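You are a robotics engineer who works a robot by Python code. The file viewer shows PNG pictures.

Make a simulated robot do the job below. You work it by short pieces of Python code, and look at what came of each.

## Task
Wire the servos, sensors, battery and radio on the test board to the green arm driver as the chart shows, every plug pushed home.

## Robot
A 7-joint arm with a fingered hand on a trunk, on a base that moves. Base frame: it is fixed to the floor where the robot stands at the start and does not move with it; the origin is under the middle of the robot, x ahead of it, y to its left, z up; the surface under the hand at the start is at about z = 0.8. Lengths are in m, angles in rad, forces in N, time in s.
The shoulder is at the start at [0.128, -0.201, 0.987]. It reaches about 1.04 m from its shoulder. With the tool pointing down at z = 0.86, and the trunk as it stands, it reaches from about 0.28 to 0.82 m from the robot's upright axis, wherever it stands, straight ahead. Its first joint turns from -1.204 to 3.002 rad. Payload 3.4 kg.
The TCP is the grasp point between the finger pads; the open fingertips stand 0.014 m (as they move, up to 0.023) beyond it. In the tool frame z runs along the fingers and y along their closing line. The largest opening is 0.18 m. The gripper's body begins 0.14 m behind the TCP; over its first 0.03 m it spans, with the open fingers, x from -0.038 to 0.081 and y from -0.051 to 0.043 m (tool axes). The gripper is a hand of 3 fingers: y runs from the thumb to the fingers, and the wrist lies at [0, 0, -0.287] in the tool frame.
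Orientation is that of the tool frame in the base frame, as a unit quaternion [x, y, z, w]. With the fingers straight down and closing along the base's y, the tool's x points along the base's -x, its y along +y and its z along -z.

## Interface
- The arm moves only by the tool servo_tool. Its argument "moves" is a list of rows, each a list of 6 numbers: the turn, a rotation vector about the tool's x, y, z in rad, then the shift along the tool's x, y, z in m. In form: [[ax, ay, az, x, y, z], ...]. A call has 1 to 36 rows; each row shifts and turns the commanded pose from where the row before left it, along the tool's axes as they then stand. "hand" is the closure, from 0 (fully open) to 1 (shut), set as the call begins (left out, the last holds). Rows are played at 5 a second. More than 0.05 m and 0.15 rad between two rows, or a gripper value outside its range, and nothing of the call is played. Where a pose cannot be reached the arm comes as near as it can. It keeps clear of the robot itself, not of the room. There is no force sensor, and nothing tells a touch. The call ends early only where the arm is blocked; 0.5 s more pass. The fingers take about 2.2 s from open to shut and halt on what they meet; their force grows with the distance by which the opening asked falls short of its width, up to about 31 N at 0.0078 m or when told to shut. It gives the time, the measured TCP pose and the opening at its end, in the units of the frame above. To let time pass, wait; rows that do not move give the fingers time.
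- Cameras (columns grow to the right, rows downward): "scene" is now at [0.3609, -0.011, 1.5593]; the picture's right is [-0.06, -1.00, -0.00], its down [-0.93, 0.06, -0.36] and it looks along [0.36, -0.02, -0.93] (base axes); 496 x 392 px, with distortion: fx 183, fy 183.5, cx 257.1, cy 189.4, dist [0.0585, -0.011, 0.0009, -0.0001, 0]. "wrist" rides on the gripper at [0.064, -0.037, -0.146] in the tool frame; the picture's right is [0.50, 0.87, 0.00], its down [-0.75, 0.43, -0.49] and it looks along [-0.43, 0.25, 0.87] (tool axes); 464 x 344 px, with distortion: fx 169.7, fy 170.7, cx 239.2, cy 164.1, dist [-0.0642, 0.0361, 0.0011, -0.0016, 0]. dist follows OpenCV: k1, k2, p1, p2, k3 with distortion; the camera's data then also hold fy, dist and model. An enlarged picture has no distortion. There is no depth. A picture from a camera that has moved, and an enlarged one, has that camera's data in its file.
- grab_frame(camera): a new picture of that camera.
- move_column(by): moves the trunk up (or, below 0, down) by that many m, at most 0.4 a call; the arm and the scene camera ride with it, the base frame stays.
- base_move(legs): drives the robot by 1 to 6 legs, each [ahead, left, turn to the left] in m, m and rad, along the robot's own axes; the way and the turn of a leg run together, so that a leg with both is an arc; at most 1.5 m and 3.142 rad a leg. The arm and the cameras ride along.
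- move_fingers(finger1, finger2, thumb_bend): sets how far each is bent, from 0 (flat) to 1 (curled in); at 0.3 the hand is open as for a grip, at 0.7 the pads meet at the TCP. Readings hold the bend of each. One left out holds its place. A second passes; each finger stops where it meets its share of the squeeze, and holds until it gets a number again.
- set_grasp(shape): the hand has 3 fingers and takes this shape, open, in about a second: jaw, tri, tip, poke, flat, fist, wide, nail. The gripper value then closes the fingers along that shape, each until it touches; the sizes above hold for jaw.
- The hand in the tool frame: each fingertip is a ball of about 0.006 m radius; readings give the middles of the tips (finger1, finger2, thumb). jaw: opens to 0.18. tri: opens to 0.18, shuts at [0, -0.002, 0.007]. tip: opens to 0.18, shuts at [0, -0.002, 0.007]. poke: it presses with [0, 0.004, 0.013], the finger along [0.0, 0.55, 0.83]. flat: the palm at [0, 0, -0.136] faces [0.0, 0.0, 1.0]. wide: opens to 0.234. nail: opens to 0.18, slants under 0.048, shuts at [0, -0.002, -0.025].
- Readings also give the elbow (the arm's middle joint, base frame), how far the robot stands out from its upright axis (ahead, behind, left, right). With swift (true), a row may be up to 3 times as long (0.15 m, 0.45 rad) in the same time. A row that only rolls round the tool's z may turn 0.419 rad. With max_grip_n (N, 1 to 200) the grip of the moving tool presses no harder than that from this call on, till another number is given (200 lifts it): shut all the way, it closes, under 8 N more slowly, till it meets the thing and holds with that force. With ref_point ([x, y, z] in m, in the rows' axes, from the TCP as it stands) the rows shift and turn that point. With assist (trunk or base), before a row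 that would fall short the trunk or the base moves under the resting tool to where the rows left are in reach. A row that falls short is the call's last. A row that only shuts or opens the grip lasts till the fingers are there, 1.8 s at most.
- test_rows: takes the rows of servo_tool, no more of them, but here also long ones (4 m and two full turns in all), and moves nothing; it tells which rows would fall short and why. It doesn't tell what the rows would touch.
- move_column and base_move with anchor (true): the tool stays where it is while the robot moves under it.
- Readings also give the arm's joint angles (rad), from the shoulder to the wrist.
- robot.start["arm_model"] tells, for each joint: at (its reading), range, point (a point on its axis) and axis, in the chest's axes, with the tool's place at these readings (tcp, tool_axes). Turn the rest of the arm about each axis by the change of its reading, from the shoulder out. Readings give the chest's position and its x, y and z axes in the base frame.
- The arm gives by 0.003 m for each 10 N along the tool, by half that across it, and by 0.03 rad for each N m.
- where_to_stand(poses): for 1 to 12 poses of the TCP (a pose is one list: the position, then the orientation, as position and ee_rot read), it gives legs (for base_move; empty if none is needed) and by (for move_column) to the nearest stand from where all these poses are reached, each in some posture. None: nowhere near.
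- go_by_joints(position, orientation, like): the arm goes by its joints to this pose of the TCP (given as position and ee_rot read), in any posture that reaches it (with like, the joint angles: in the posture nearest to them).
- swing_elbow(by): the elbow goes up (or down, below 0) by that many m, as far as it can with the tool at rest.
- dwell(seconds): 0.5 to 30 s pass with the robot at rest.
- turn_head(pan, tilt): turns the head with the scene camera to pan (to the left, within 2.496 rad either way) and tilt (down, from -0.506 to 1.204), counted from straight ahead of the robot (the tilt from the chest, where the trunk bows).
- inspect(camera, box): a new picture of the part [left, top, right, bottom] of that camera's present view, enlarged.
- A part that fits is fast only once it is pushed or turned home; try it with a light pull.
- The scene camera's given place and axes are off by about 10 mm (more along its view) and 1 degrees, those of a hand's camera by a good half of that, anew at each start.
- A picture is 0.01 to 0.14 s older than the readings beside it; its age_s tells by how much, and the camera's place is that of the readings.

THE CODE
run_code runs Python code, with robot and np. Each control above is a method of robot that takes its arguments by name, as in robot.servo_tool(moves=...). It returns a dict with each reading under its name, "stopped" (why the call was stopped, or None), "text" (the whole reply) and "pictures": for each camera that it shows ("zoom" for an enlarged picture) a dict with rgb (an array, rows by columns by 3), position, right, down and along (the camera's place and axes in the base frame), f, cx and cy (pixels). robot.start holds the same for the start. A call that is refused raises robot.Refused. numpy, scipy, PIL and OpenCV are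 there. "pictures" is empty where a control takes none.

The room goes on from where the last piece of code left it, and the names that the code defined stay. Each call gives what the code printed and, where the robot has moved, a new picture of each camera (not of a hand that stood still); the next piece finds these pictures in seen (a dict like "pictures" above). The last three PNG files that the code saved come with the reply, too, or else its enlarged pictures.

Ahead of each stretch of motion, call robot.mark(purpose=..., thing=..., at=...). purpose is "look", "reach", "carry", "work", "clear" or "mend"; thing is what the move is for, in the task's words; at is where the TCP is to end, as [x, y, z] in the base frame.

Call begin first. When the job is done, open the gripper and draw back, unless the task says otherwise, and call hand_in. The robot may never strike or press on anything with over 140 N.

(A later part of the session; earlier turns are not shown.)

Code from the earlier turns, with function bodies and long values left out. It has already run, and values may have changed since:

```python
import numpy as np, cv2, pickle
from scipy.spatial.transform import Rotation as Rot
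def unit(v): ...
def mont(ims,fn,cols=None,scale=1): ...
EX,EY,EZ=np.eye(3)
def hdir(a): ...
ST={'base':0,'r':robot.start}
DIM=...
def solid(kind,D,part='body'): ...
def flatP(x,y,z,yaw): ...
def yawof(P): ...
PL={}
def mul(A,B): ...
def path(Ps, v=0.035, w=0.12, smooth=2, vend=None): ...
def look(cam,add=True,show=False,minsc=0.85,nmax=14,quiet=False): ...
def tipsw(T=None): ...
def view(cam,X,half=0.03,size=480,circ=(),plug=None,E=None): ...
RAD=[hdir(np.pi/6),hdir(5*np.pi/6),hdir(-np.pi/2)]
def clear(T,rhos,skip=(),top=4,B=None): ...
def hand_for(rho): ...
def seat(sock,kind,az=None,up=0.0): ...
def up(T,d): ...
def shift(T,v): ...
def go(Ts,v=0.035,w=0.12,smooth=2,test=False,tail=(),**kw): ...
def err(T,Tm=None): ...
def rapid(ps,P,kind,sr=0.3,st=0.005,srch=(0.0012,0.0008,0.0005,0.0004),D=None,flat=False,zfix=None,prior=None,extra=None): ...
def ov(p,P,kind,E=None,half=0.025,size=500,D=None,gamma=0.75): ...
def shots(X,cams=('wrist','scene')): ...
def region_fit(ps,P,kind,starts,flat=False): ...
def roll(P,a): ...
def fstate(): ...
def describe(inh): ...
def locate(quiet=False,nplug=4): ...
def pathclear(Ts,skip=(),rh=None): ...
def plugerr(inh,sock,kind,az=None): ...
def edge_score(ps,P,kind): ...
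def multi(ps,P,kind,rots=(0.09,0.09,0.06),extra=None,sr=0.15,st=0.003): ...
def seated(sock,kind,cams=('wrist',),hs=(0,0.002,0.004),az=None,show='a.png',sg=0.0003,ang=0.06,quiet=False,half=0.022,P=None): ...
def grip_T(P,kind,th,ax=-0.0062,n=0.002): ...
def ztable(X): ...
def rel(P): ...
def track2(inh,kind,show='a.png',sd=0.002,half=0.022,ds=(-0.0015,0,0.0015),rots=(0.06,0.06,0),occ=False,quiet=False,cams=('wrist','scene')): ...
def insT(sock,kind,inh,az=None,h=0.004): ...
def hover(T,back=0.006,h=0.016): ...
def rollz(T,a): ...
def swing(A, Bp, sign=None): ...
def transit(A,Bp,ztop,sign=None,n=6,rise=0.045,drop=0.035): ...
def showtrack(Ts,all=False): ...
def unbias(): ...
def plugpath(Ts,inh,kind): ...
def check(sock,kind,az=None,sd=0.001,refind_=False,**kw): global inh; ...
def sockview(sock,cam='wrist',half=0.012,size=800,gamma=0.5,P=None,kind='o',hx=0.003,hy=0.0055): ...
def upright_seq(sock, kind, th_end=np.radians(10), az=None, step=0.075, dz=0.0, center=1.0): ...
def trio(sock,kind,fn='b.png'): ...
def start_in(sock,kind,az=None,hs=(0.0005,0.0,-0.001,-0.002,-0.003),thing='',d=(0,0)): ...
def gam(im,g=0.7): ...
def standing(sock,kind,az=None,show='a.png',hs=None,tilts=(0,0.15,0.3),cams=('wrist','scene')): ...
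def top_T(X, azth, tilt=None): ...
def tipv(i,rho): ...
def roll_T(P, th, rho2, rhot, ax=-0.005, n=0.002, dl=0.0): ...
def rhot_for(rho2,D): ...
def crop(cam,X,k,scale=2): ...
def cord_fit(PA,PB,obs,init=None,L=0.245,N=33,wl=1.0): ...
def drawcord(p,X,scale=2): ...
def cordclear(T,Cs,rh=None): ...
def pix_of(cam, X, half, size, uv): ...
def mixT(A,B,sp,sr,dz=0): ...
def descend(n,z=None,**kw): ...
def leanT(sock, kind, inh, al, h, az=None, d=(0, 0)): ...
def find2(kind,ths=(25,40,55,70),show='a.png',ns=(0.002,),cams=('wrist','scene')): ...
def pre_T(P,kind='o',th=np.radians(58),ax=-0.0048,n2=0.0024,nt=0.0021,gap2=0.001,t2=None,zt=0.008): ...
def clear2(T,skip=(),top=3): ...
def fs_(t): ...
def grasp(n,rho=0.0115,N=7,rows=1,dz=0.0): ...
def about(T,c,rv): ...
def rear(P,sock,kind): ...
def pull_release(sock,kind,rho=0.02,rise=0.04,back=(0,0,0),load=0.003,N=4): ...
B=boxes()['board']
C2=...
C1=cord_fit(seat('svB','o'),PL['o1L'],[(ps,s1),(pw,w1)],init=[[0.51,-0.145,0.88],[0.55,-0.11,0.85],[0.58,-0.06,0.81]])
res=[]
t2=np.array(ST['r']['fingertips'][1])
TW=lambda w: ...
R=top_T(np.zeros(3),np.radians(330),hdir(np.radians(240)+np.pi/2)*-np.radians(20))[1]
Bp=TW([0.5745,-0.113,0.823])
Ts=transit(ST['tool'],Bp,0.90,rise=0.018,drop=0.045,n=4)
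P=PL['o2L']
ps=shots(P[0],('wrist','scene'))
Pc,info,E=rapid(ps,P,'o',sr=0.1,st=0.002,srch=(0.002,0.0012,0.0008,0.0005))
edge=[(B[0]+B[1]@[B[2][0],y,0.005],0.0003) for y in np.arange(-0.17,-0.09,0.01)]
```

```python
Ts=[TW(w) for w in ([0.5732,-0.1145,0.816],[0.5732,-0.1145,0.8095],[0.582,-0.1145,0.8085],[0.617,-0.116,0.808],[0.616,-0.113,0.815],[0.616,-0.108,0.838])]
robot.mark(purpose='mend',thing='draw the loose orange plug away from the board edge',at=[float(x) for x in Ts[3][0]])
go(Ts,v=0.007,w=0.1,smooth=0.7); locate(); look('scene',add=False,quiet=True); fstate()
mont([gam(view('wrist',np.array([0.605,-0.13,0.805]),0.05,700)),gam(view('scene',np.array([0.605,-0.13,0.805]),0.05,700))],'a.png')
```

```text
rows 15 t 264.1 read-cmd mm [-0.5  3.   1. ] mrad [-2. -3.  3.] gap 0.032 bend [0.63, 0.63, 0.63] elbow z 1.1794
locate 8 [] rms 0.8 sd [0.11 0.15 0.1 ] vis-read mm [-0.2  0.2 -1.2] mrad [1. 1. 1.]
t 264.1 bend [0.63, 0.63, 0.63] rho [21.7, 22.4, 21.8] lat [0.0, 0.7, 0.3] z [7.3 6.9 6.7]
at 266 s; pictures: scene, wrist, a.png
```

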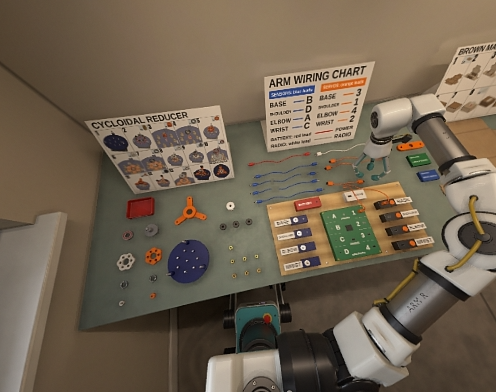

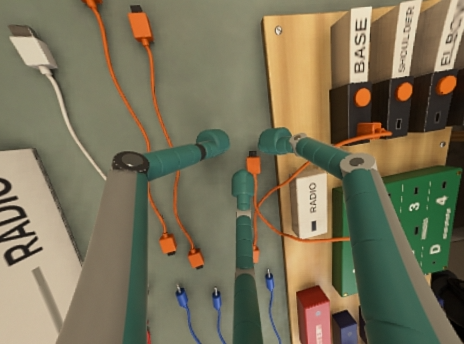

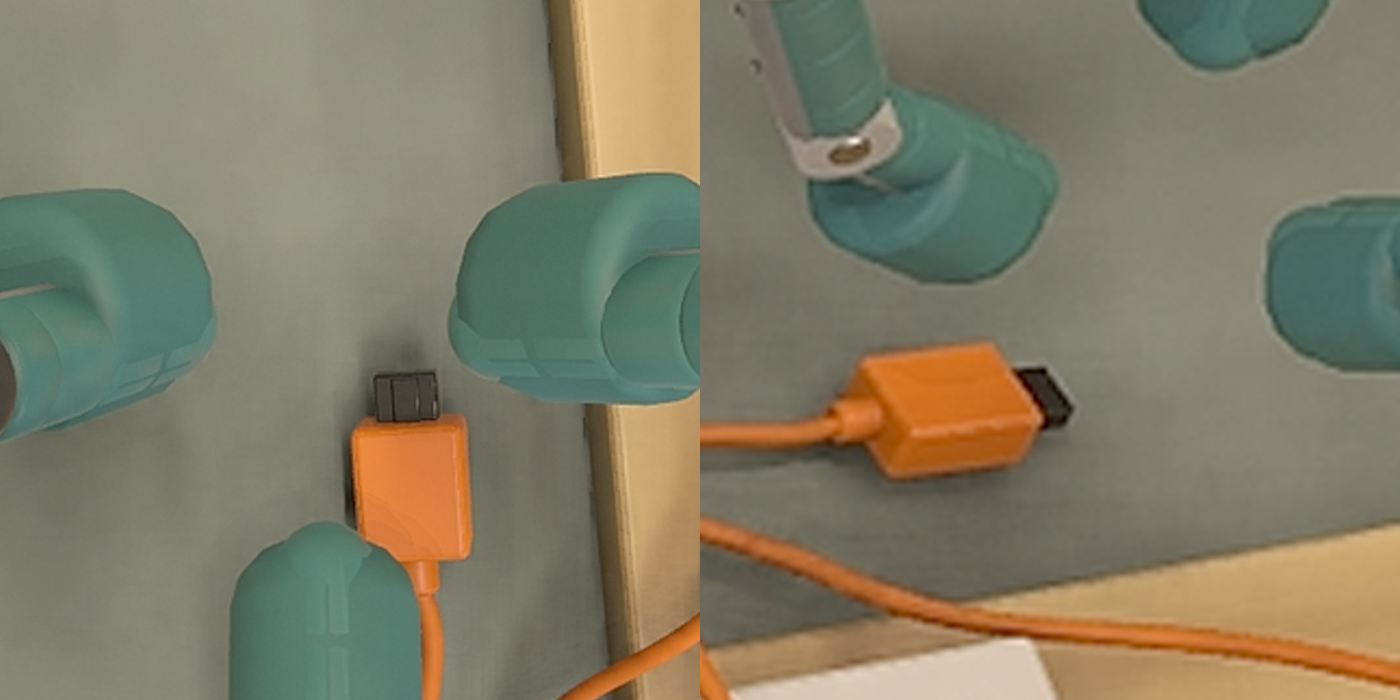

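```python
def freefit(n,P,cams=('wrist','scene'),rolls=(0,0.4,-0.4),yaws=(0,),show='a.png'):
    k=n[0]; ST['parts']=(0,1,2); ps=shots(P[0],cams); out=[]
    for p in ps: p.pop('occ',None)
    for ro in rolls:
        for yw in yaws:
            S=roll((P[0],Rot.from_rotvec([0,0,yw]).as_matrix()@P[1]),ro); S=region_fit(ps,S,k,[S])[0][1]
            Pc,info,E=rapid(ps,S,k,sr=0.2,st=0.003,srch=(0.002,0.0012,0.0008,0.0005,0.0004)); out.append((edge_score(ps,Pc,k),Pc,info,E))
    out.sort(key=lambda a:-a[0]); sc,Pc,info,E=out[0]
    if k in'br': l=unit(np.cross(EZ,Pc[1][:,0])); Pc=(Pc[0],np.stack([Pc[1][:,0],l,np.cross(Pc[1][:,0],l)],1))
    elif Pc[1][2,2]<0: Pc=roll(Pc,np.pi)
    PL[n]=Pc; low=(solid(k,DIM[k])@Pc[1].T+Pc[0])[:,2].min()-ztable(Pc[0])
    print(n,Pc[0],'yaw',round(yawof(Pc),3),'pitch',round(np.degrees(np.arcsin(Pc[1][2,0])),1),'roll',round(np.degrees(np.arcsin(Pc[1][2,1])),1),'lowest',round(low*1e3,1),info['n'],[round(o[0]) for o in out])
    if show: mont([ov(p,Pc,k,e,0.025,450) for p,e in zip(ps,E)],show)
    return Pc
P=freefit('o2L',flatP(0.599,-0.126,0.807,-1.57))
X=np.array([0.56,-0.08,0.82]); ps,i1=crop('scene',X,6,2); pw,i2=crop('wrist',X,2.2,2); mont([i1,i2],'b.png')
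```

```text
o2L [ 0.5964 -0.1094  0.8065] yaw -1.53 pitch -1.6 roll 38.3 lowest -1.7 [92, 130] [161, 161, 160]
at 266 s; pictures: a.png, b.png
```

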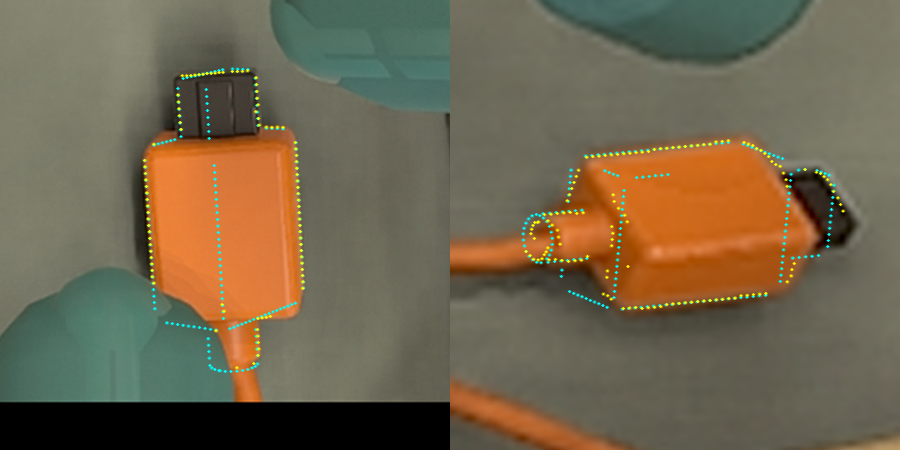

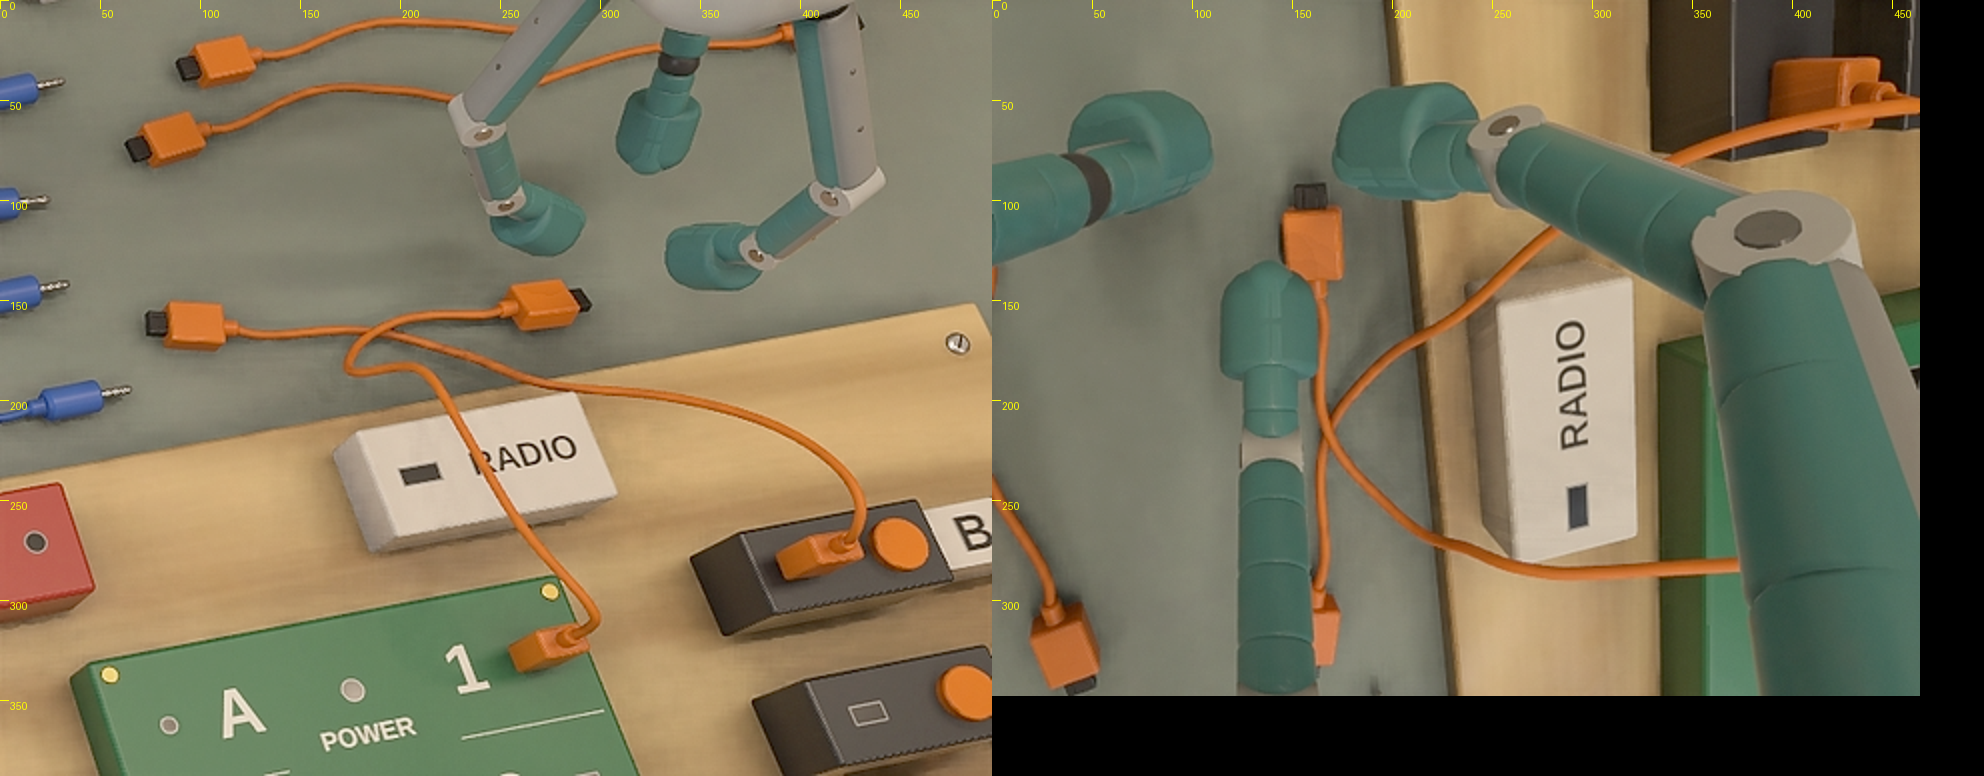

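```python
ps=shots(PL['o2L'][0],('wrist','scene')); out=[]
for ro in (-0.1,-0.25,-0.4,-0.55):
    for z in (0.805,0.807,0.809):
        S=roll(flatP(0.5968,-0.1094,z,-1.53),ro); Pc,info,E=rapid(ps,S,'o',sr=0.15,st=0.003,srch=(0.002,0.0012,0.0008,0.0005,0.0004)); out.append((edge_score(ps,Pc,'o'),Pc,info,E))
out.sort(key=lambda a:-a[0]); sc,Pc,info,E=out[0]; PL['o2L']=Pc
print([round(o[0]) for o in out],Pc[0],'yaw',yawof(Pc),'pitch',np.degrees(np.arcsin(Pc[1][2,0])),'roll',np.degrees(np.arcsin(Pc[1][2,1])),'low',(solid('o',DIM['o'])@Pc[1].T+Pc[0])[:,2].min())
mont([ov(p,Pc,'o',e,0.025,500) for p,e in zip(ps,E)],'a.png')
Ps,h=seated('svB','o',cams=('wrist','scene'),hs=(0,0.001,0.003),show='b.png'); Ps,h=seated('d1','o',cams=('scene',),hs=(0,0.001,0.003),show=None)
```

```text
[202, 202, 202, 201, 201, 200, 188, 188, 187, 171, 167, 164] [ 0.5964 -0.1099  0.8069] yaw -1.5103676497603278 pitch 0.26785817748924057 roll -22.522787501059693 low 0.7995823218614804
svB seated: face h mm -0.01 off [0.02 0.67] tilt/yaw [-1.8  0.9 -0.1] [118, 135] scores [(158, np.float64(-0.0)), (158, np.float64(0.7)), (155, np.float64(-0.0))]
d1 seated: face h mm -0.17 off [0.6  0.07] tilt/yaw [-0.4 -1.6  4.5] [139] scores [(94, np.float64(-0.2)), (91, np.float64(-0.3)), (91, np.float64(-0.2))]
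at 266 s; pictures: a.png, b.png
```

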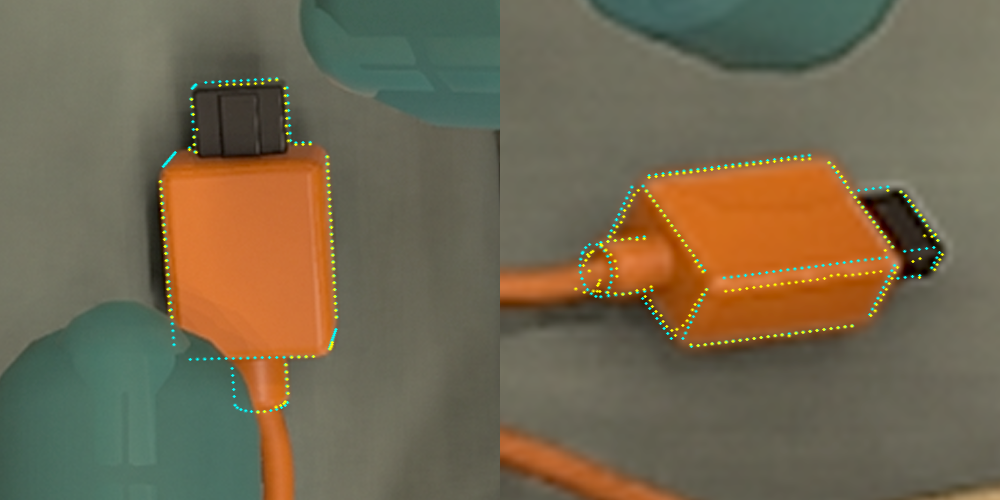

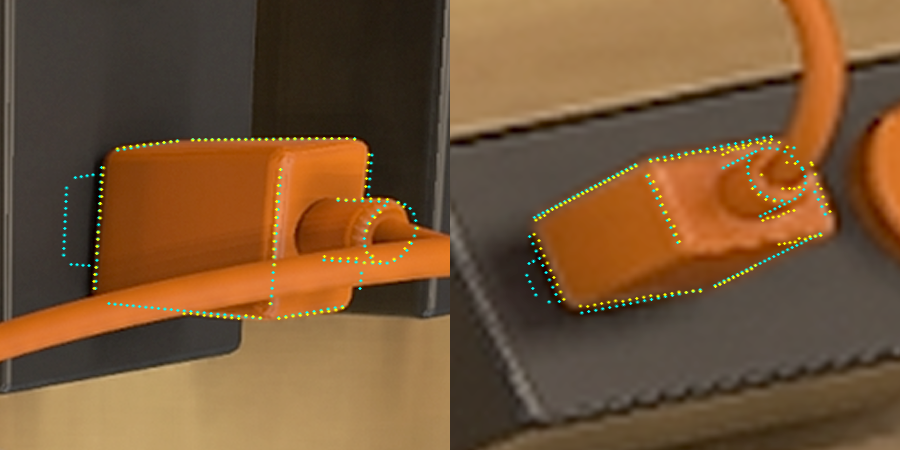

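```python
X=np.array([0.56,-0.08,0.82]); ps,i1=crop('scene',X,6,2); pw,i2=crop('wrist',X,2.2,2)
s2=[(245,157),(215,158),(195,161),(180,170),(173,183),(180,186),(205,184),(215,189),(230,212),(245,238),(265,265),(285,288),(297,305),(293,315)]
w2=[(166,155),(164,185),(166,210),(180,235),(205,260),(230,274),(260,283),(300,286),(340,284),(370,282)]
s1=[(427,268),(431,250),(420,230),(390,212),(350,200),(310,194),(270,190),(240,181),(205,169),(180,165),(150,166),(125,165)]
w1=[(450,54),(400,60),(360,72),(340,80),(280,116),(245,148),(205,173),(180,198),(168,222),(165,250),(166,280)]
C2=cord_fit(seat('d1','o'),PL['o2L'],[(ps,s2),(pw,w2)],init=C2[[6,12,18,24,28]].tolist()); C1=cord_fit(seat('svB','o'),PL['o1L'],[(ps,s1),(pw,w1)],init=C1[[6,12,18,24,28]].tolist())
mont([drawcord(ps,C2),drawcord(pw,C2),drawcord(ps,C1),drawcord(pw,C1)],'a.png',2,0.6)
P=PL['o2L']
for th in (55,60,65,70):
  for ro in (12,15):
    T=grip_T(roll(P,np.radians(ro)),'o',np.radians(th),ax=-0.005,n=0.0012); tp=np.array([RAD[i]*0.0156+EZ*0.007 for i in range(3)])@T[1].T+T[0]
    print(th,ro,'tips z',tp[:,2].round(4),((tp-P[0])@P[1]*1e3).round(1)[1:].tolist(),clear(T,[0.0185]*3,skip=('o2L',),top=3),[float(cordclear(T,[C],[0.0185]*3)[0]) for C in (C1,C2)])
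showtrack([hover(T),T])
```

```text
55 12 tips z [0.8212 0.8104 0.8055] [[-5.1, -13.4, -1.7], [-5.1, 13.0, 3.9]] [(-1.8, 'table', 'th.47'), (-0.1, 'board', 'f2.47'), (6.9, 'radio', 'f2.50')] [-5.4, 0.4]
55 15 tips z [0.8213 0.8097 0.8062] [[-5.1, -13.3, -2.4], [-5.1, 12.8, 4.6]] [(-1.3, 'board', 'f2.47'), (-0.8, 'table', 'th.0'), (5.7, 'radio', 'f2.16')] [-6.9, -1.7]
60 12 tips z [0.8196 0.8104 0.8055] [[-5.2, -13.4, -1.7], [-5.2, 13.0, 3.9]] [(-1.5, 'table', 'th.0'), (0.6, 'board', 'f2.47'), (7.2, 'radio', 'f2.50')] [-3.9, 7.5]
60 15 tips z [0.8197 0.8097 0.8062] [[-5.2, -13.3, -2.4], [-5.2, 12.8, 4.6]] [(-0.7, 'table', 'th.0'), (-0.6, 'board', 'f2.47'), (6.2, 'radio', 'f2.50')] [-5.5, 5.3]
65 12 tips z [0.8178 0.8104 0.8055] [[-5.2, -13.4, -1.7], [-5.2, 13.0, 3.9]] [(-1.4, 'table', 'th.0'), (1.4, 'board', 'f2.47'), (7.4, 'radio', 'f2.50')] [-2.6, 11.7]
65 15 tips z [0.8179 0.8097 0.8062] [[-5.2, -13.3, -2.4], [-5.2, 12.8, 4.6]] [(-0.5, 'table', 'th.0'), (0.1, 'board', 'f2.47'), (6.4, 'radio', 'f2.50')] [-4.3, 11.7]
70 12 tips z [0.816  0.8104 0.8055] [[-5.2, -13.5, -1.7], [-5.2, 13.0, 3.9]] [(-1.2, 'table', 'th.0'), (2.1, 'board', 'f2.47'), (7.6, 'radio', 'f2.50')] [-1.3, 11.7]
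70 15 tips z [0.816  0.8098 0.8062] [[-5.2, -13.3, -2.4], [-5.2, 12.8, 4.6]] [(-0.4, 'table', 'th.0'), (0.8, 'board', 'f2.47'), (6.5, 'radio', 'f2.50')] [-3.0, 11.6]
[-0.4   2.33  0.51  1.29 -1.29  1.52 -0.43] 0.0 elbow [ 0.288 -0.09   1.163] wrist [ 0.627 -0.008  1.084]
max ik err mm 0.0
at 266 s; pictures: a.png
```

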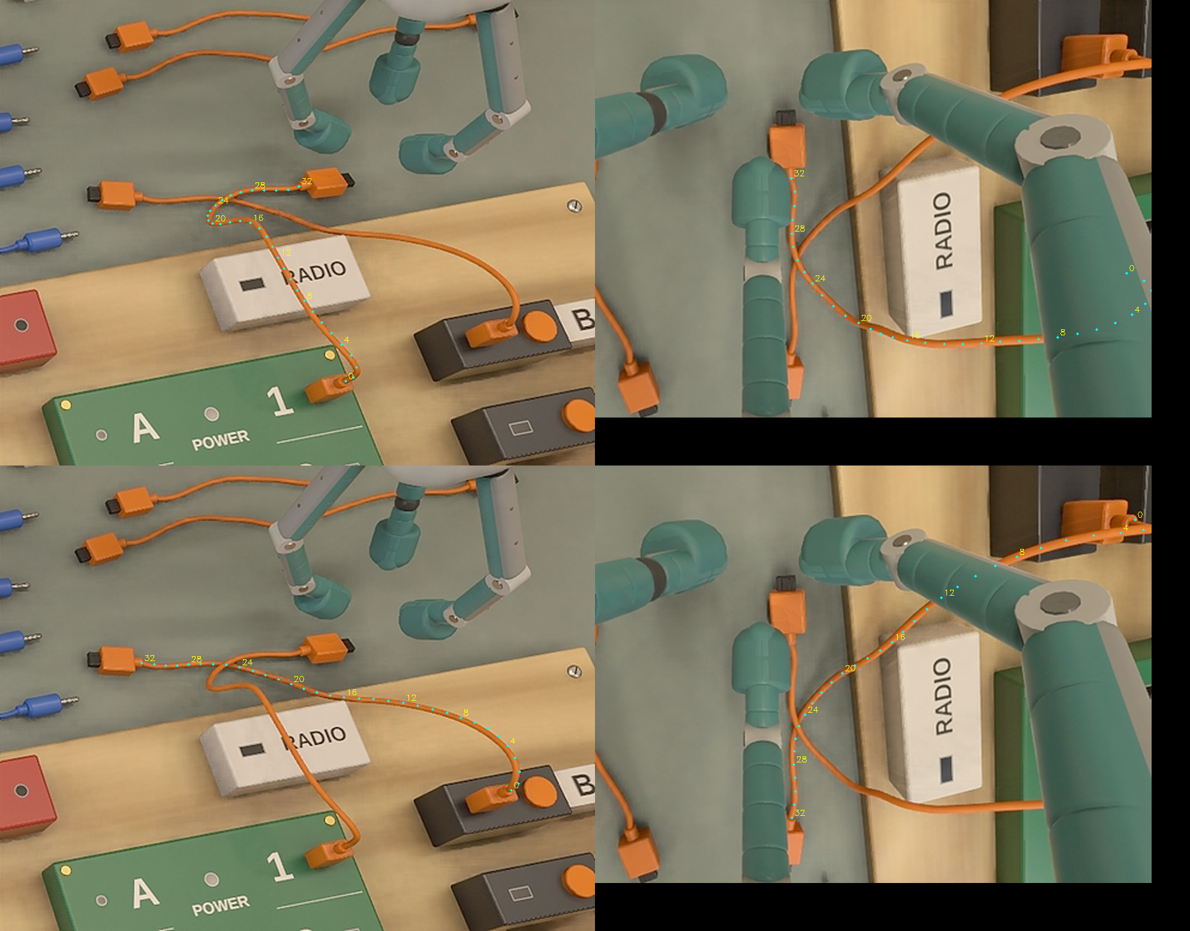

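```python
def Tpick(): return grip_T(roll(PL['o2L'],np.radians(14)),'o',np.radians(64),ax=-0.0052,n=0.0012)
Tg=Tpick(); H=hover(Tg,0.001,0.011); A=ST['tool']; Ts=[mixT(A,H,0.4,0.5,0.008),up(H,0.008),H]
print(pathclear(Ts),go(Ts,test=True))
robot.mark(purpose='reach',thing='orange lead: plug for the SHOULDER servo',at=[float(x) for x in Tg[0]])
go(Ts,v=0.02,w=0.12,hand=hand_for(0.0185)); locate(); look('scene',add=False,quiet=True); err(H); fstate()
def retrack(n,cams=('wrist','scene'),show='a.png'):
    P=PL[n]; k=n[0]; ST['parts']=(0,1,2); ps=shots(P[0],cams); o=multi(ps,P,k,(0.1 if k in'ow' else 0,0,0.06),sr=0.1,st=0.002); sc,Pc,info,E=o[0]; PL[n]=Pc
    print(n,'moved',((Pc[0]-P[0])*1e3).round(1),'yaw',round(yawof(Pc),3),'pitch',round(np.degrees(np.arcsin(Pc[1][2,0])),1),'roll',round(np.degrees(np.arcsin(Pc[1][2,1])),1),info['n'],round(sc)); rel(Pc)
    if show: mont([ov(p,Pc,k,e,0.025,450) for p,e in zip(ps,E)],show)
retrack('o2L')
```

```text
(((4.4, 'radio', 'f2.50'), 16), 17) every row is in reach
rows 12 t 268.5 read-cmd mm [-0.7  3.1  1.6] mrad [-1.  2.  1.] gap 0.0261 bend [0.64, 0.65, 0.64] elbow z 1.181
locate 6 ['o4L', 'o2L'] rms 0.59 sd [0.11 0.18 0.16] vis-read mm [ 0.3 -0.1 -2.1] mrad [ 3.  1. -1.]
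tool-aim mm [ 0.31 -0.13 -0.3 ] mrad [-1.  3. -3.]
t 268.5 bend [0.64, 0.65, 0.64] rho [19.4, 18.4, 19.0] lat [0.0, 0.6, 0.1] z [7.1 7.  6.2]
o2L moved [-0.4 -0.1  0.3] yaw -1.513 pitch -0.0 roll -17.0 [122, 42] 135
tips in plug mm [[18.2, -4.1, 23.2], [-8.0, -17.7, 8.3], [-8.0, 14.0, 13.7]]
at 269 s; pictures: scene, wrist, a.png
```

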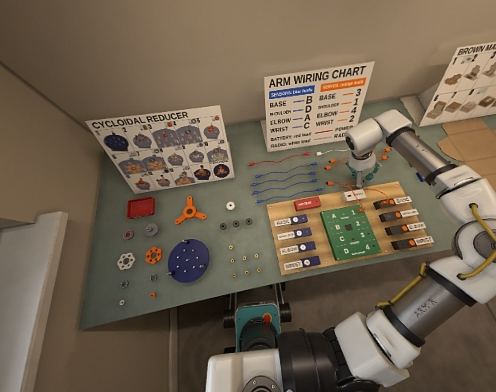

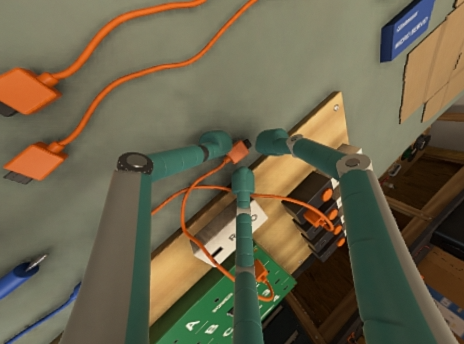

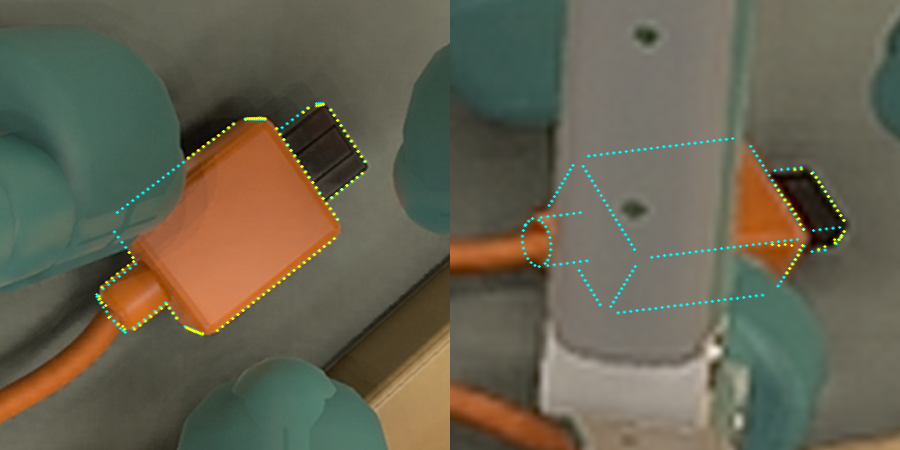

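```python
Tg=shift(Tg,(-0.0002,0,-0.0003))
go([hover(Tg,0.0005,0.005),Tg],v=0.006,w=0.06,smooth=1); locate(); look('scene',add=False,quiet=True); err(Tg); fstate(); retrack('o2L'); print(tipsw().round(4))
```

```text
rows 4 t 269.9 read-cmd mm [-0.1  3.2  1.9] mrad [-3. -6. -3.] gap 0.0265 bend [0.64, 0.65, 0.64] elbow z 1.1763
locate 5 ['o2L'] rms 0.26 sd [0.15 0.27 0.24] vis-read mm [-0.  -0.4 -1.1] mrad [ 3.  1. -0.]
tool-aim mm [ 0.26 -0.27  1.27] mrad [-1. -8. -4.]
t 269.9 bend [0.64, 0.65, 0.64] rho [19.4, 18.4, 18.9] lat [0.0, 0.6, -1.0] z [7.1 7.  7.3]
o2L moved [-0.1 -0.1 -0.2] yaw -1.514 pitch -0.1 roll -17.0 [123, 65] 152
tips in plug mm [[19.1, -1.7, 14.0], [-7.0, -15.1, -1.1], [-7.3, 16.1, 3.2]]
[[ 0.5994 -0.1291  0.8208]
 [ 0.5807 -0.104   0.8103]
 [ 0.6118 -0.1019  0.8053]]
at 270 s; pictures: scene, wrist, a.png
```

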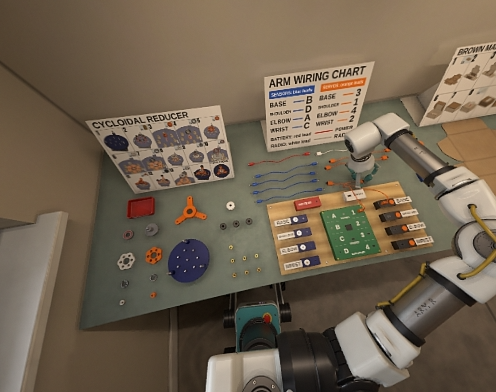

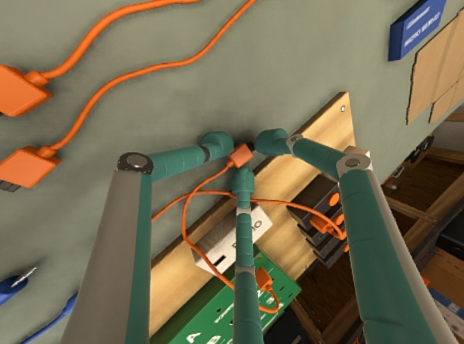

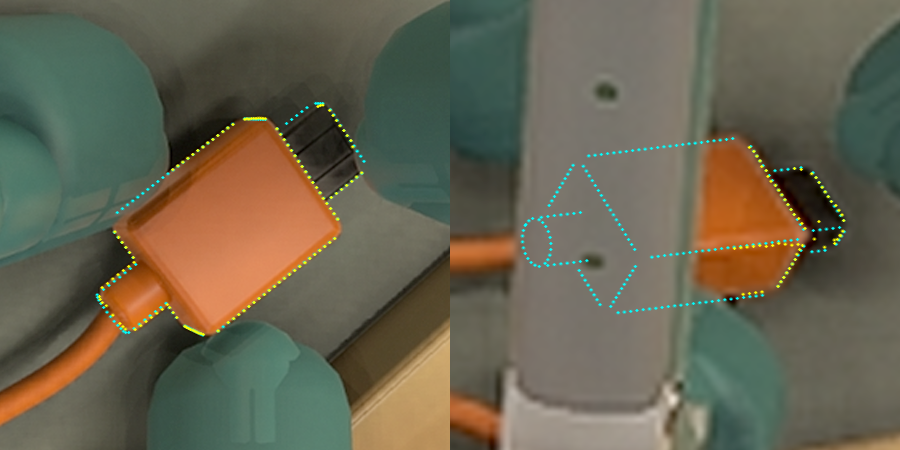

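```python
inh=grasp('o2L',dz=-0.0005)
```

```text
rows 1 t 271.2 read-cmd mm [-0.6  3.   0.8] mrad [-2. -4. -2.] gap 0.0165 bend [0.69, 0.66, 0.66] elbow z 1.1763
t 271.2 bend [0.69, 0.66, 0.66] rho [9.6, 15.2, 13.0] lat [0.1, -0.7, -0.1] z [5.6 6.4 5.5]
locate 5 [] rms 0.39 sd [0.21 0.45 0.3 ] vis-read mm [-0.1 -0.5 -0.9] mrad [ 4.  2. -2.]
pinch dist 24.7 tips h [16.7 10.6  8. ]
inh [75, 24] scores [(73, np.float64(1.0)), (73, np.float64(1.0)), (72, np.float64(1.0)), (70, np.float64(1.0)), (70, np.float64(1.0)), (70, np.float64(1.0))] moved mm [ 1.6 -1.  -0.5] deg [6.7 2.5 1.5]
theta 60.9 z in plug [ 0.49  0.02 -0.87] tips in plug mm [[7.8, 0.4, 10.3], [-6.5, -12.3, 1.1], [-6.0, 12.4, 2.9]]
lowest mm 0.5
at 271 s; pictures: scene, wrist, a.png
```

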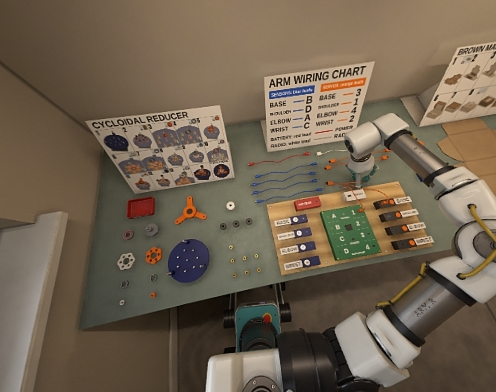

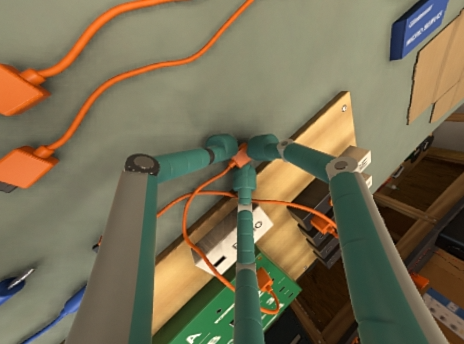

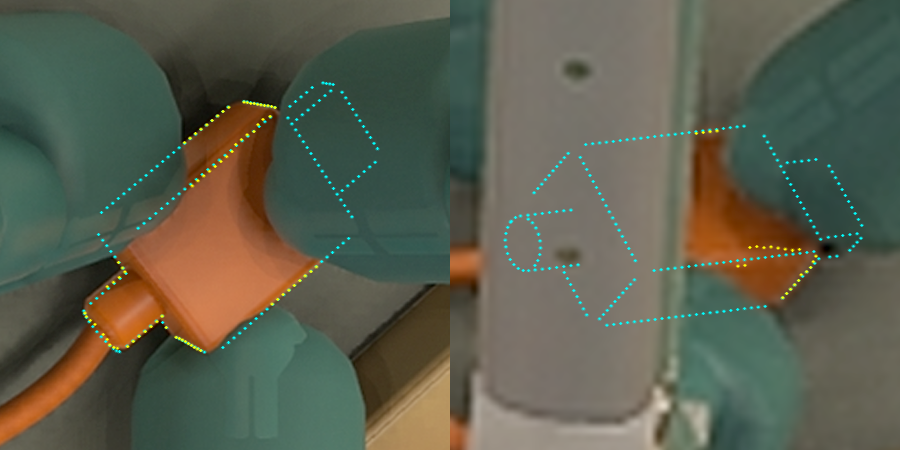

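```python
for al in (0,8,15,22):
    print(al,[clear2(leanT('svS','o',inh,np.radians(al),h),top=2) for h in (0,-0.003)])
AL=np.radians(15); Bp=leanT('svS','o',inh,AL,0.008); A=ST['tool']
for sg in (1,-1):
    Ts=[up(A,0.012)]+transit(up(A,0.012),Bp,0.93,sign=sg,rise=0.04,drop=0.04); print(sg,np.degrees(swing(A,Bp,sg)[1:]),pathclear(Ts[1:]),plugpath(Ts[1:],inh,'o')); showtrack(Ts)
    for T in Ts[1:]: P=mul(T,inh); print('   ',P[0].round(3),P[1][:,0].round(2),T[1][:,2].round(2),cordclear(T,[C1])[0])
```

```text
0 [[(-6.3, 'servoW', 'f1.30'), (-5.6, 'servoE', 'f1.50')], [(-9.3, 'servoW', 'f1.30'), (-7.9, 'servoE', 'f1.50')]]
8 [[(-0.7, 'servoE', 'f1.50'), (0.4, 'servoS', 'f1.47')], [(-3.6, 'servoE', 'f1.50'), (-1.6, 'servoS', 'f1.47')]]
15 [[(2.0, 'servoS', 'f1.47'), (3.6, 'servoE', 'f1.50')], [(-0.5, 'servoS', 'f1.47'), (0.7, 'servoE', 'f1.50')]]
22 [[(3.8, 'servoS', 'f1.47'), (7.8, 'servoE', 'f1.50')], [(1.0, 'servoS', 'f1.47'), (5.0, 'servoE', 'f1.50')]]
1 [ 58.9888 102.8847] (((4.8, 'board', 'f2.47'), 0), 36) (0.0075, 'servoS', 19, 20)
[ 1.76  2.23 -1.31  2.04 -1.17  0.85  0.72] 0.0 elbow [-0.134 -0.147  1.034] wrist [ 0.22  -0.174  1.072]
max ik err mm 0.0
    [ 0.595 -0.112  0.859] [ 0.05 -1.   -0.06] [-0.09 -0.44 -0.89] 29.2
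    [ 0.58  -0.116  0.883] [-0.09 -0.99 -0.11] [ 0.03 -0.39 -0.92] 38.1
    [ 0.557 -0.122  0.901] [-0.23 -0.95 -0.23] [ 0.16 -0.33 -0.93] 40.7
    [ 0.53  -0.129  0.915] [-0.34 -0.86 -0.39] [ 0.29 -0.26 -0.92] 35.8
    [ 0.502 -0.137  0.923] [-0.39 -0.71 -0.58] [ 0.41 -0.18 -0.89] 35.2
    [ 0.474 -0.144  0.926] [-0.39 -0.52 -0.76] [ 0.53 -0.1  -0.84] 43.1
    [ 0.451 -0.15   0.921] [-0.34 -0.29 -0.89] [ 0.63 -0.02 -0.78] 52.1
    [ 0.435 -0.155  0.906] [-0.27 -0.07 -0.96] [ 0.7   0.05 -0.71] 54.0
    [ 0.435 -0.155  0.866] [-0.26 -0.03 -0.97] [ 0.72  0.06 -0.7 ] 40.1
-1 [  58.9888 -257.1153] (((4.8, 'board', 'f2.47'), 0), 67) (0.0075, 'servoS', 35, 36)
[ 2.68  2.16 -1.67  2.02 -1.55  1.41 -3.  ] 724.8 elbow [-0.065 -0.161  0.859] wrist [ 0.219 -0.174  1.075]
max ik err mm 724.8
    [ 0.595 -0.112  0.859] [ 0.16 -0.99 -0.07] [-0.09 -0.44 -0.89] 28.9
    [ 0.578 -0.117  0.883] [ 0.63 -0.76 -0.18] [ 0.03 -0.39 -0.92] 36.0
    [ 0.555 -0.125  0.902] [ 0.93 -0.23 -0.28] [ 0.16 -0.33 -0.93] 38.7
    [ 0.529 -0.133  0.916] [ 0.87  0.35 -0.35] [ 0.29 -0.26 -0.92] 33.9
    [ 0.501 -0.141  0.924] [ 0.5   0.73 -0.46] [ 0.41 -0.18 -0.89] 33.0
    [ 0.474 -0.148  0.926] [ 0.04  0.77 -0.64] [ 0.53 -0.1  -0.84] 43.1
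    [ 0.452 -0.152  0.921] [-0.26  0.46 -0.85] [ 0.63 -0.02 -0.78] 51.9
    [ 0.435 -0.155  0.906] [-0.28  0.04 -0.96] [ 0.7   0.05 -0.71] 53.6
    [ 0.435 -0.155  0.866] [-0.26 -0.03 -0.97] [ 0.72  0.06 -0.7 ] 40.1
at 271 s; pictures: none, as the robot has not moved
```

```python
AL=np.radians(20); robot.mark(purpose='carry',thing='orange lead: plug for the SHOULDER servo',at=[float(x) for x in leanT('svS','o',inh,AL,0)[0]])
go([shift(ST['tool'],(0.002,0,0.032))],v=0.009,w=0.06); fstate(); locate(); look('scene',add=False,quiet=True); ST['parts']=(0,2)
inh=track2(inh,'o',sd=0.001); describe(inh)
```

```text
rows 6 t 273.0 read-cmd mm [-1.6  1.8 -0.1] mrad [-2. -4. -2.] gap 0.0152 bend [0.69, 0.66, 0.66] elbow z 1.1843
t 273.0 bend [0.69, 0.66, 0.66] rho [9.6, 14.2, 11.7] lat [0.1, -1.5, -0.5] z [5.6 7.5 5.8]
locate 10 [] rms 0.57 sd [0.08 0.13 0.13] vis-read mm [ 0.5  0.7 -1. ] mrad [ 3.  3. -1.]
inh [87, 18] scores [(66, np.float64(-0.2)), (65, np.float64(-0.2)), (64, np.float64(-0.1)), (64, np.float64(-0.1)), (64, np.float64(-0.2)), (63, np.float64(-0.0))] moved mm [-0.1 -0.1  0.2] deg [-3.4  3.7 -0.4]
theta 57.2 z in plug [ 0.54  0.07 -0.84] tips in plug mm [[7.3, -0.0, 10.6], [-4.8, -11.8, -0.6], [-5.8, 10.9, 2.8]]
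at 273 s; pictures: scene, wrist, a.png
```

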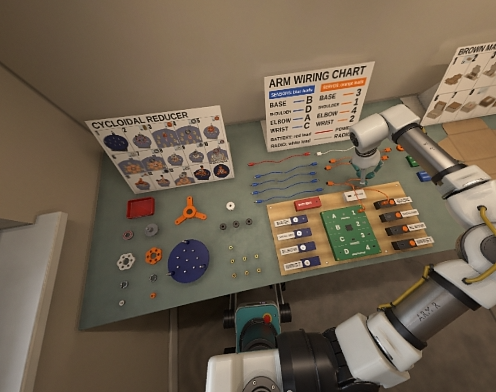

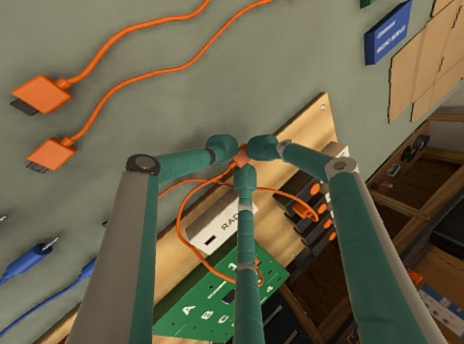

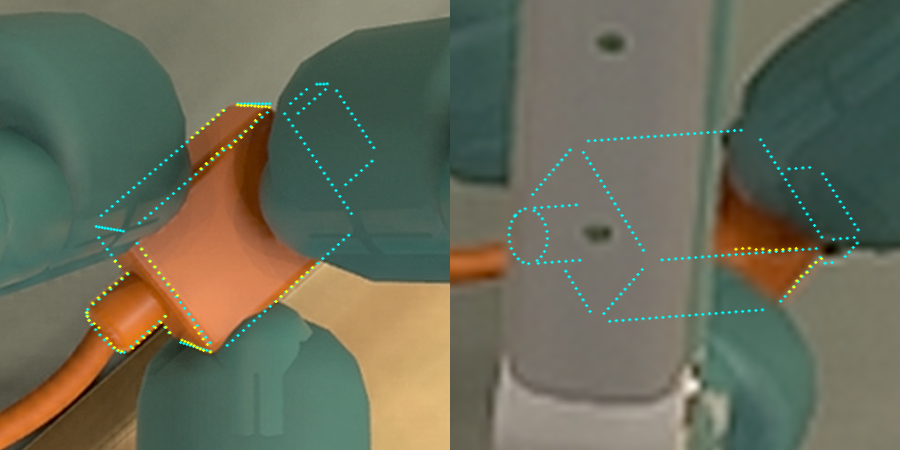

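```python
AL=np.radians(17); Bp=leanT('svS','o',inh,AL,0.007); Ts=transit(ST['tool'],Bp,0.93,sign=1,rise=0.025,drop=0.035)
print(pathclear(Ts),plugpath(Ts,inh,'o'),min(cordclear(T,[C1]) for T in Ts))
go(Ts,v=0.028,w=0.12); fstate()
def check(sock,kind,az=None,sd=0.001,parts=(0,2),**kw):
    global inh
    locate(); look('scene',add=False,quiet=True); tp=tipsw(); ST['parts']=parts
    inh=track2(inh,kind,sd=sd,**kw); print('pinch',round(np.linalg.norm(tp[1]-tp[2])*1e3,1),end=' '); describe(inh); rear(mul(ST['tool'],inh),sock,kind); return plugerr(inh,sock,kind,az)
e=check('svS','o'); trio('svS','o')
```

```text
(((9.6, 'servoS', 'f1.47'), 32), 33) (0.0064, 'servoS', 17, 18) (np.float64(33.6), 'f2.47', np.float64(14.0))
rows 21 t 277.7 read-cmd mm [-0.4  3.4 -0.8] mrad [1. 0. 3.] gap 0.0163 bend [0.69, 0.67, 0.66] elbow z 0.806
t 277.7 bend [0.69, 0.67, 0.66] rho [8.4, 15.0, 12.9] lat [1.1, -1.0, 0.2] z [6.2 6.6 5.5]
locate 12 [] rms 0.57 sd [0.07 0.05 0.1 ] vis-read mm [ 0.1  0.1 -0.3] mrad [ 1. -1.  0.]
inh [83, 56] scores [(86, np.float64(0.8)), (83, np.float64(0.9)), (83, np.float64(0.9)), (83, np.float64(0.8)), (83, np.float64(0.8)), (73, np.float64(0.7))] moved mm [-0.3 -0.2 -0.9] deg [3.5 0.2 0.5]
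pinch 24.8 theta 57.0 z in plug [ 0.54  0.02 -0.84] tips in plug mm [[6.8, -0.0, 10.3], [-5.8, -11.9, 1.3], [-5.6, 12.8, 3.3]]
rear off mm [9.7  1.41] gap if upright 14.24
svS tip off mm [1.91 1.12] tip h 6.96 face h 13.66 tilt/yaw deg [-1.1 16.9 -3.1]
at 278 s; pictures: scene, wrist, a.png, b.png
```

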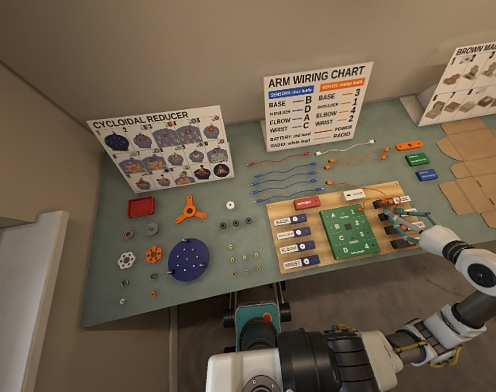

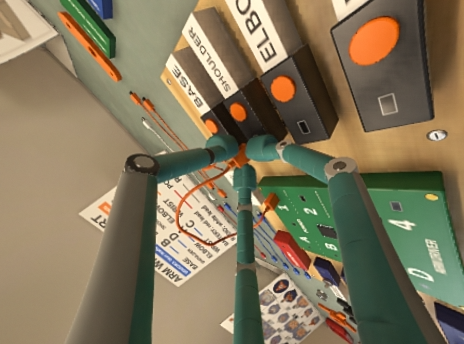

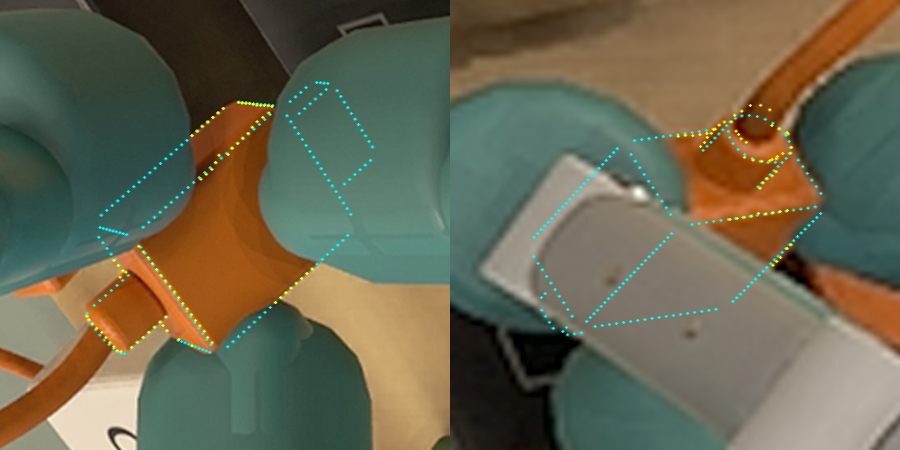

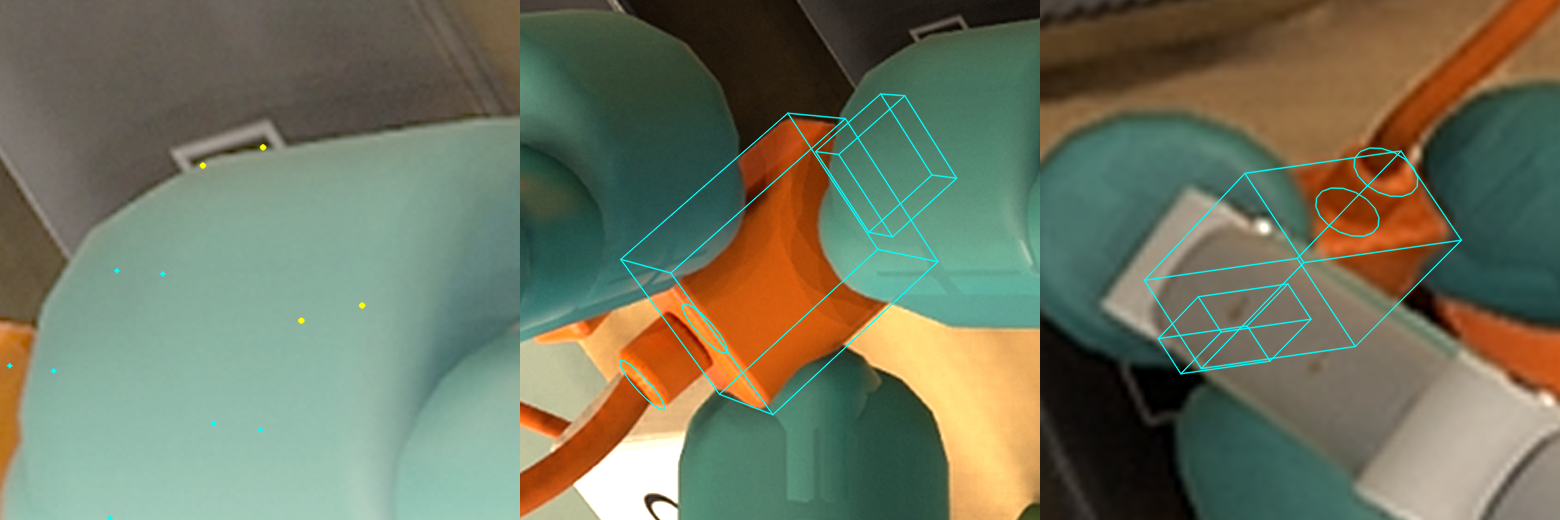

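```python
T1=leanT('svS','o',inh,AL,0.0015,d=(-0.0002,0.0001)); robot.mark(purpose='work',thing='push plug into the SHOULDER servo',at=[float(x) for x in insT('svS','o',inh,h=0)[0]])
go([up(T1,0.002),T1],v=0.004,w=0.04,smooth=1); fstate(); e=check('svS','o',sd=0.0007); trio('svS','o'); print(clear2(ST['tool']))
```

```text
rows 4 t 279.0 read-cmd mm [-1.7  2.2  0.3] mrad [-0. -2. -3.] gap 0.0163 bend [0.69, 0.67, 0.66] elbow z 0.8219
t 279.0 bend [0.69, 0.67, 0.66] rho [8.4, 15.0, 12.9] lat [1.1, -1.0, 0.2] z [6.2 6.6 5.5]
locate 6 ['svlS', 'svlB', 'gbox2'] rms 0.51 sd [0.07 0.07 0.11] vis-read mm [ 1.1  1.  -1.3] mrad [ 2. -2.  2.]
inh [82, 53] scores [(80, np.float64(0.1)), (80, np.float64(0.0)), (80, np.float64(0.0)), (79, np.float64(0.0)), (79, np.float64(0.0)), (78, np.float64(0.1))] moved mm [-0.  -0.  -0.1] deg [ 2.  -0.  -0.5]
pinch 24.8 theta 57.1 z in plug [ 0.54 -0.01 -0.84] tips in plug mm [[6.8, 0.4, 10.3], [-5.7, -11.9, 1.8], [-5.7, 12.9, 3.0]]
rear off mm [ 7.37 -0.38] gap if upright 8.52
svS tip off mm [-0.38 -0.14] tip h 1.69 face h 8.39 tilt/yaw deg [ 0.2 16.8 -2.3]
[(5.9, 'servoS', 'f1.47'), (9.0, 'servoE', 'f1.50'), (16.7, 'svlabS', 'f1.47')]
at 279 s; pictures: scene, wrist, a.png, b.png
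```

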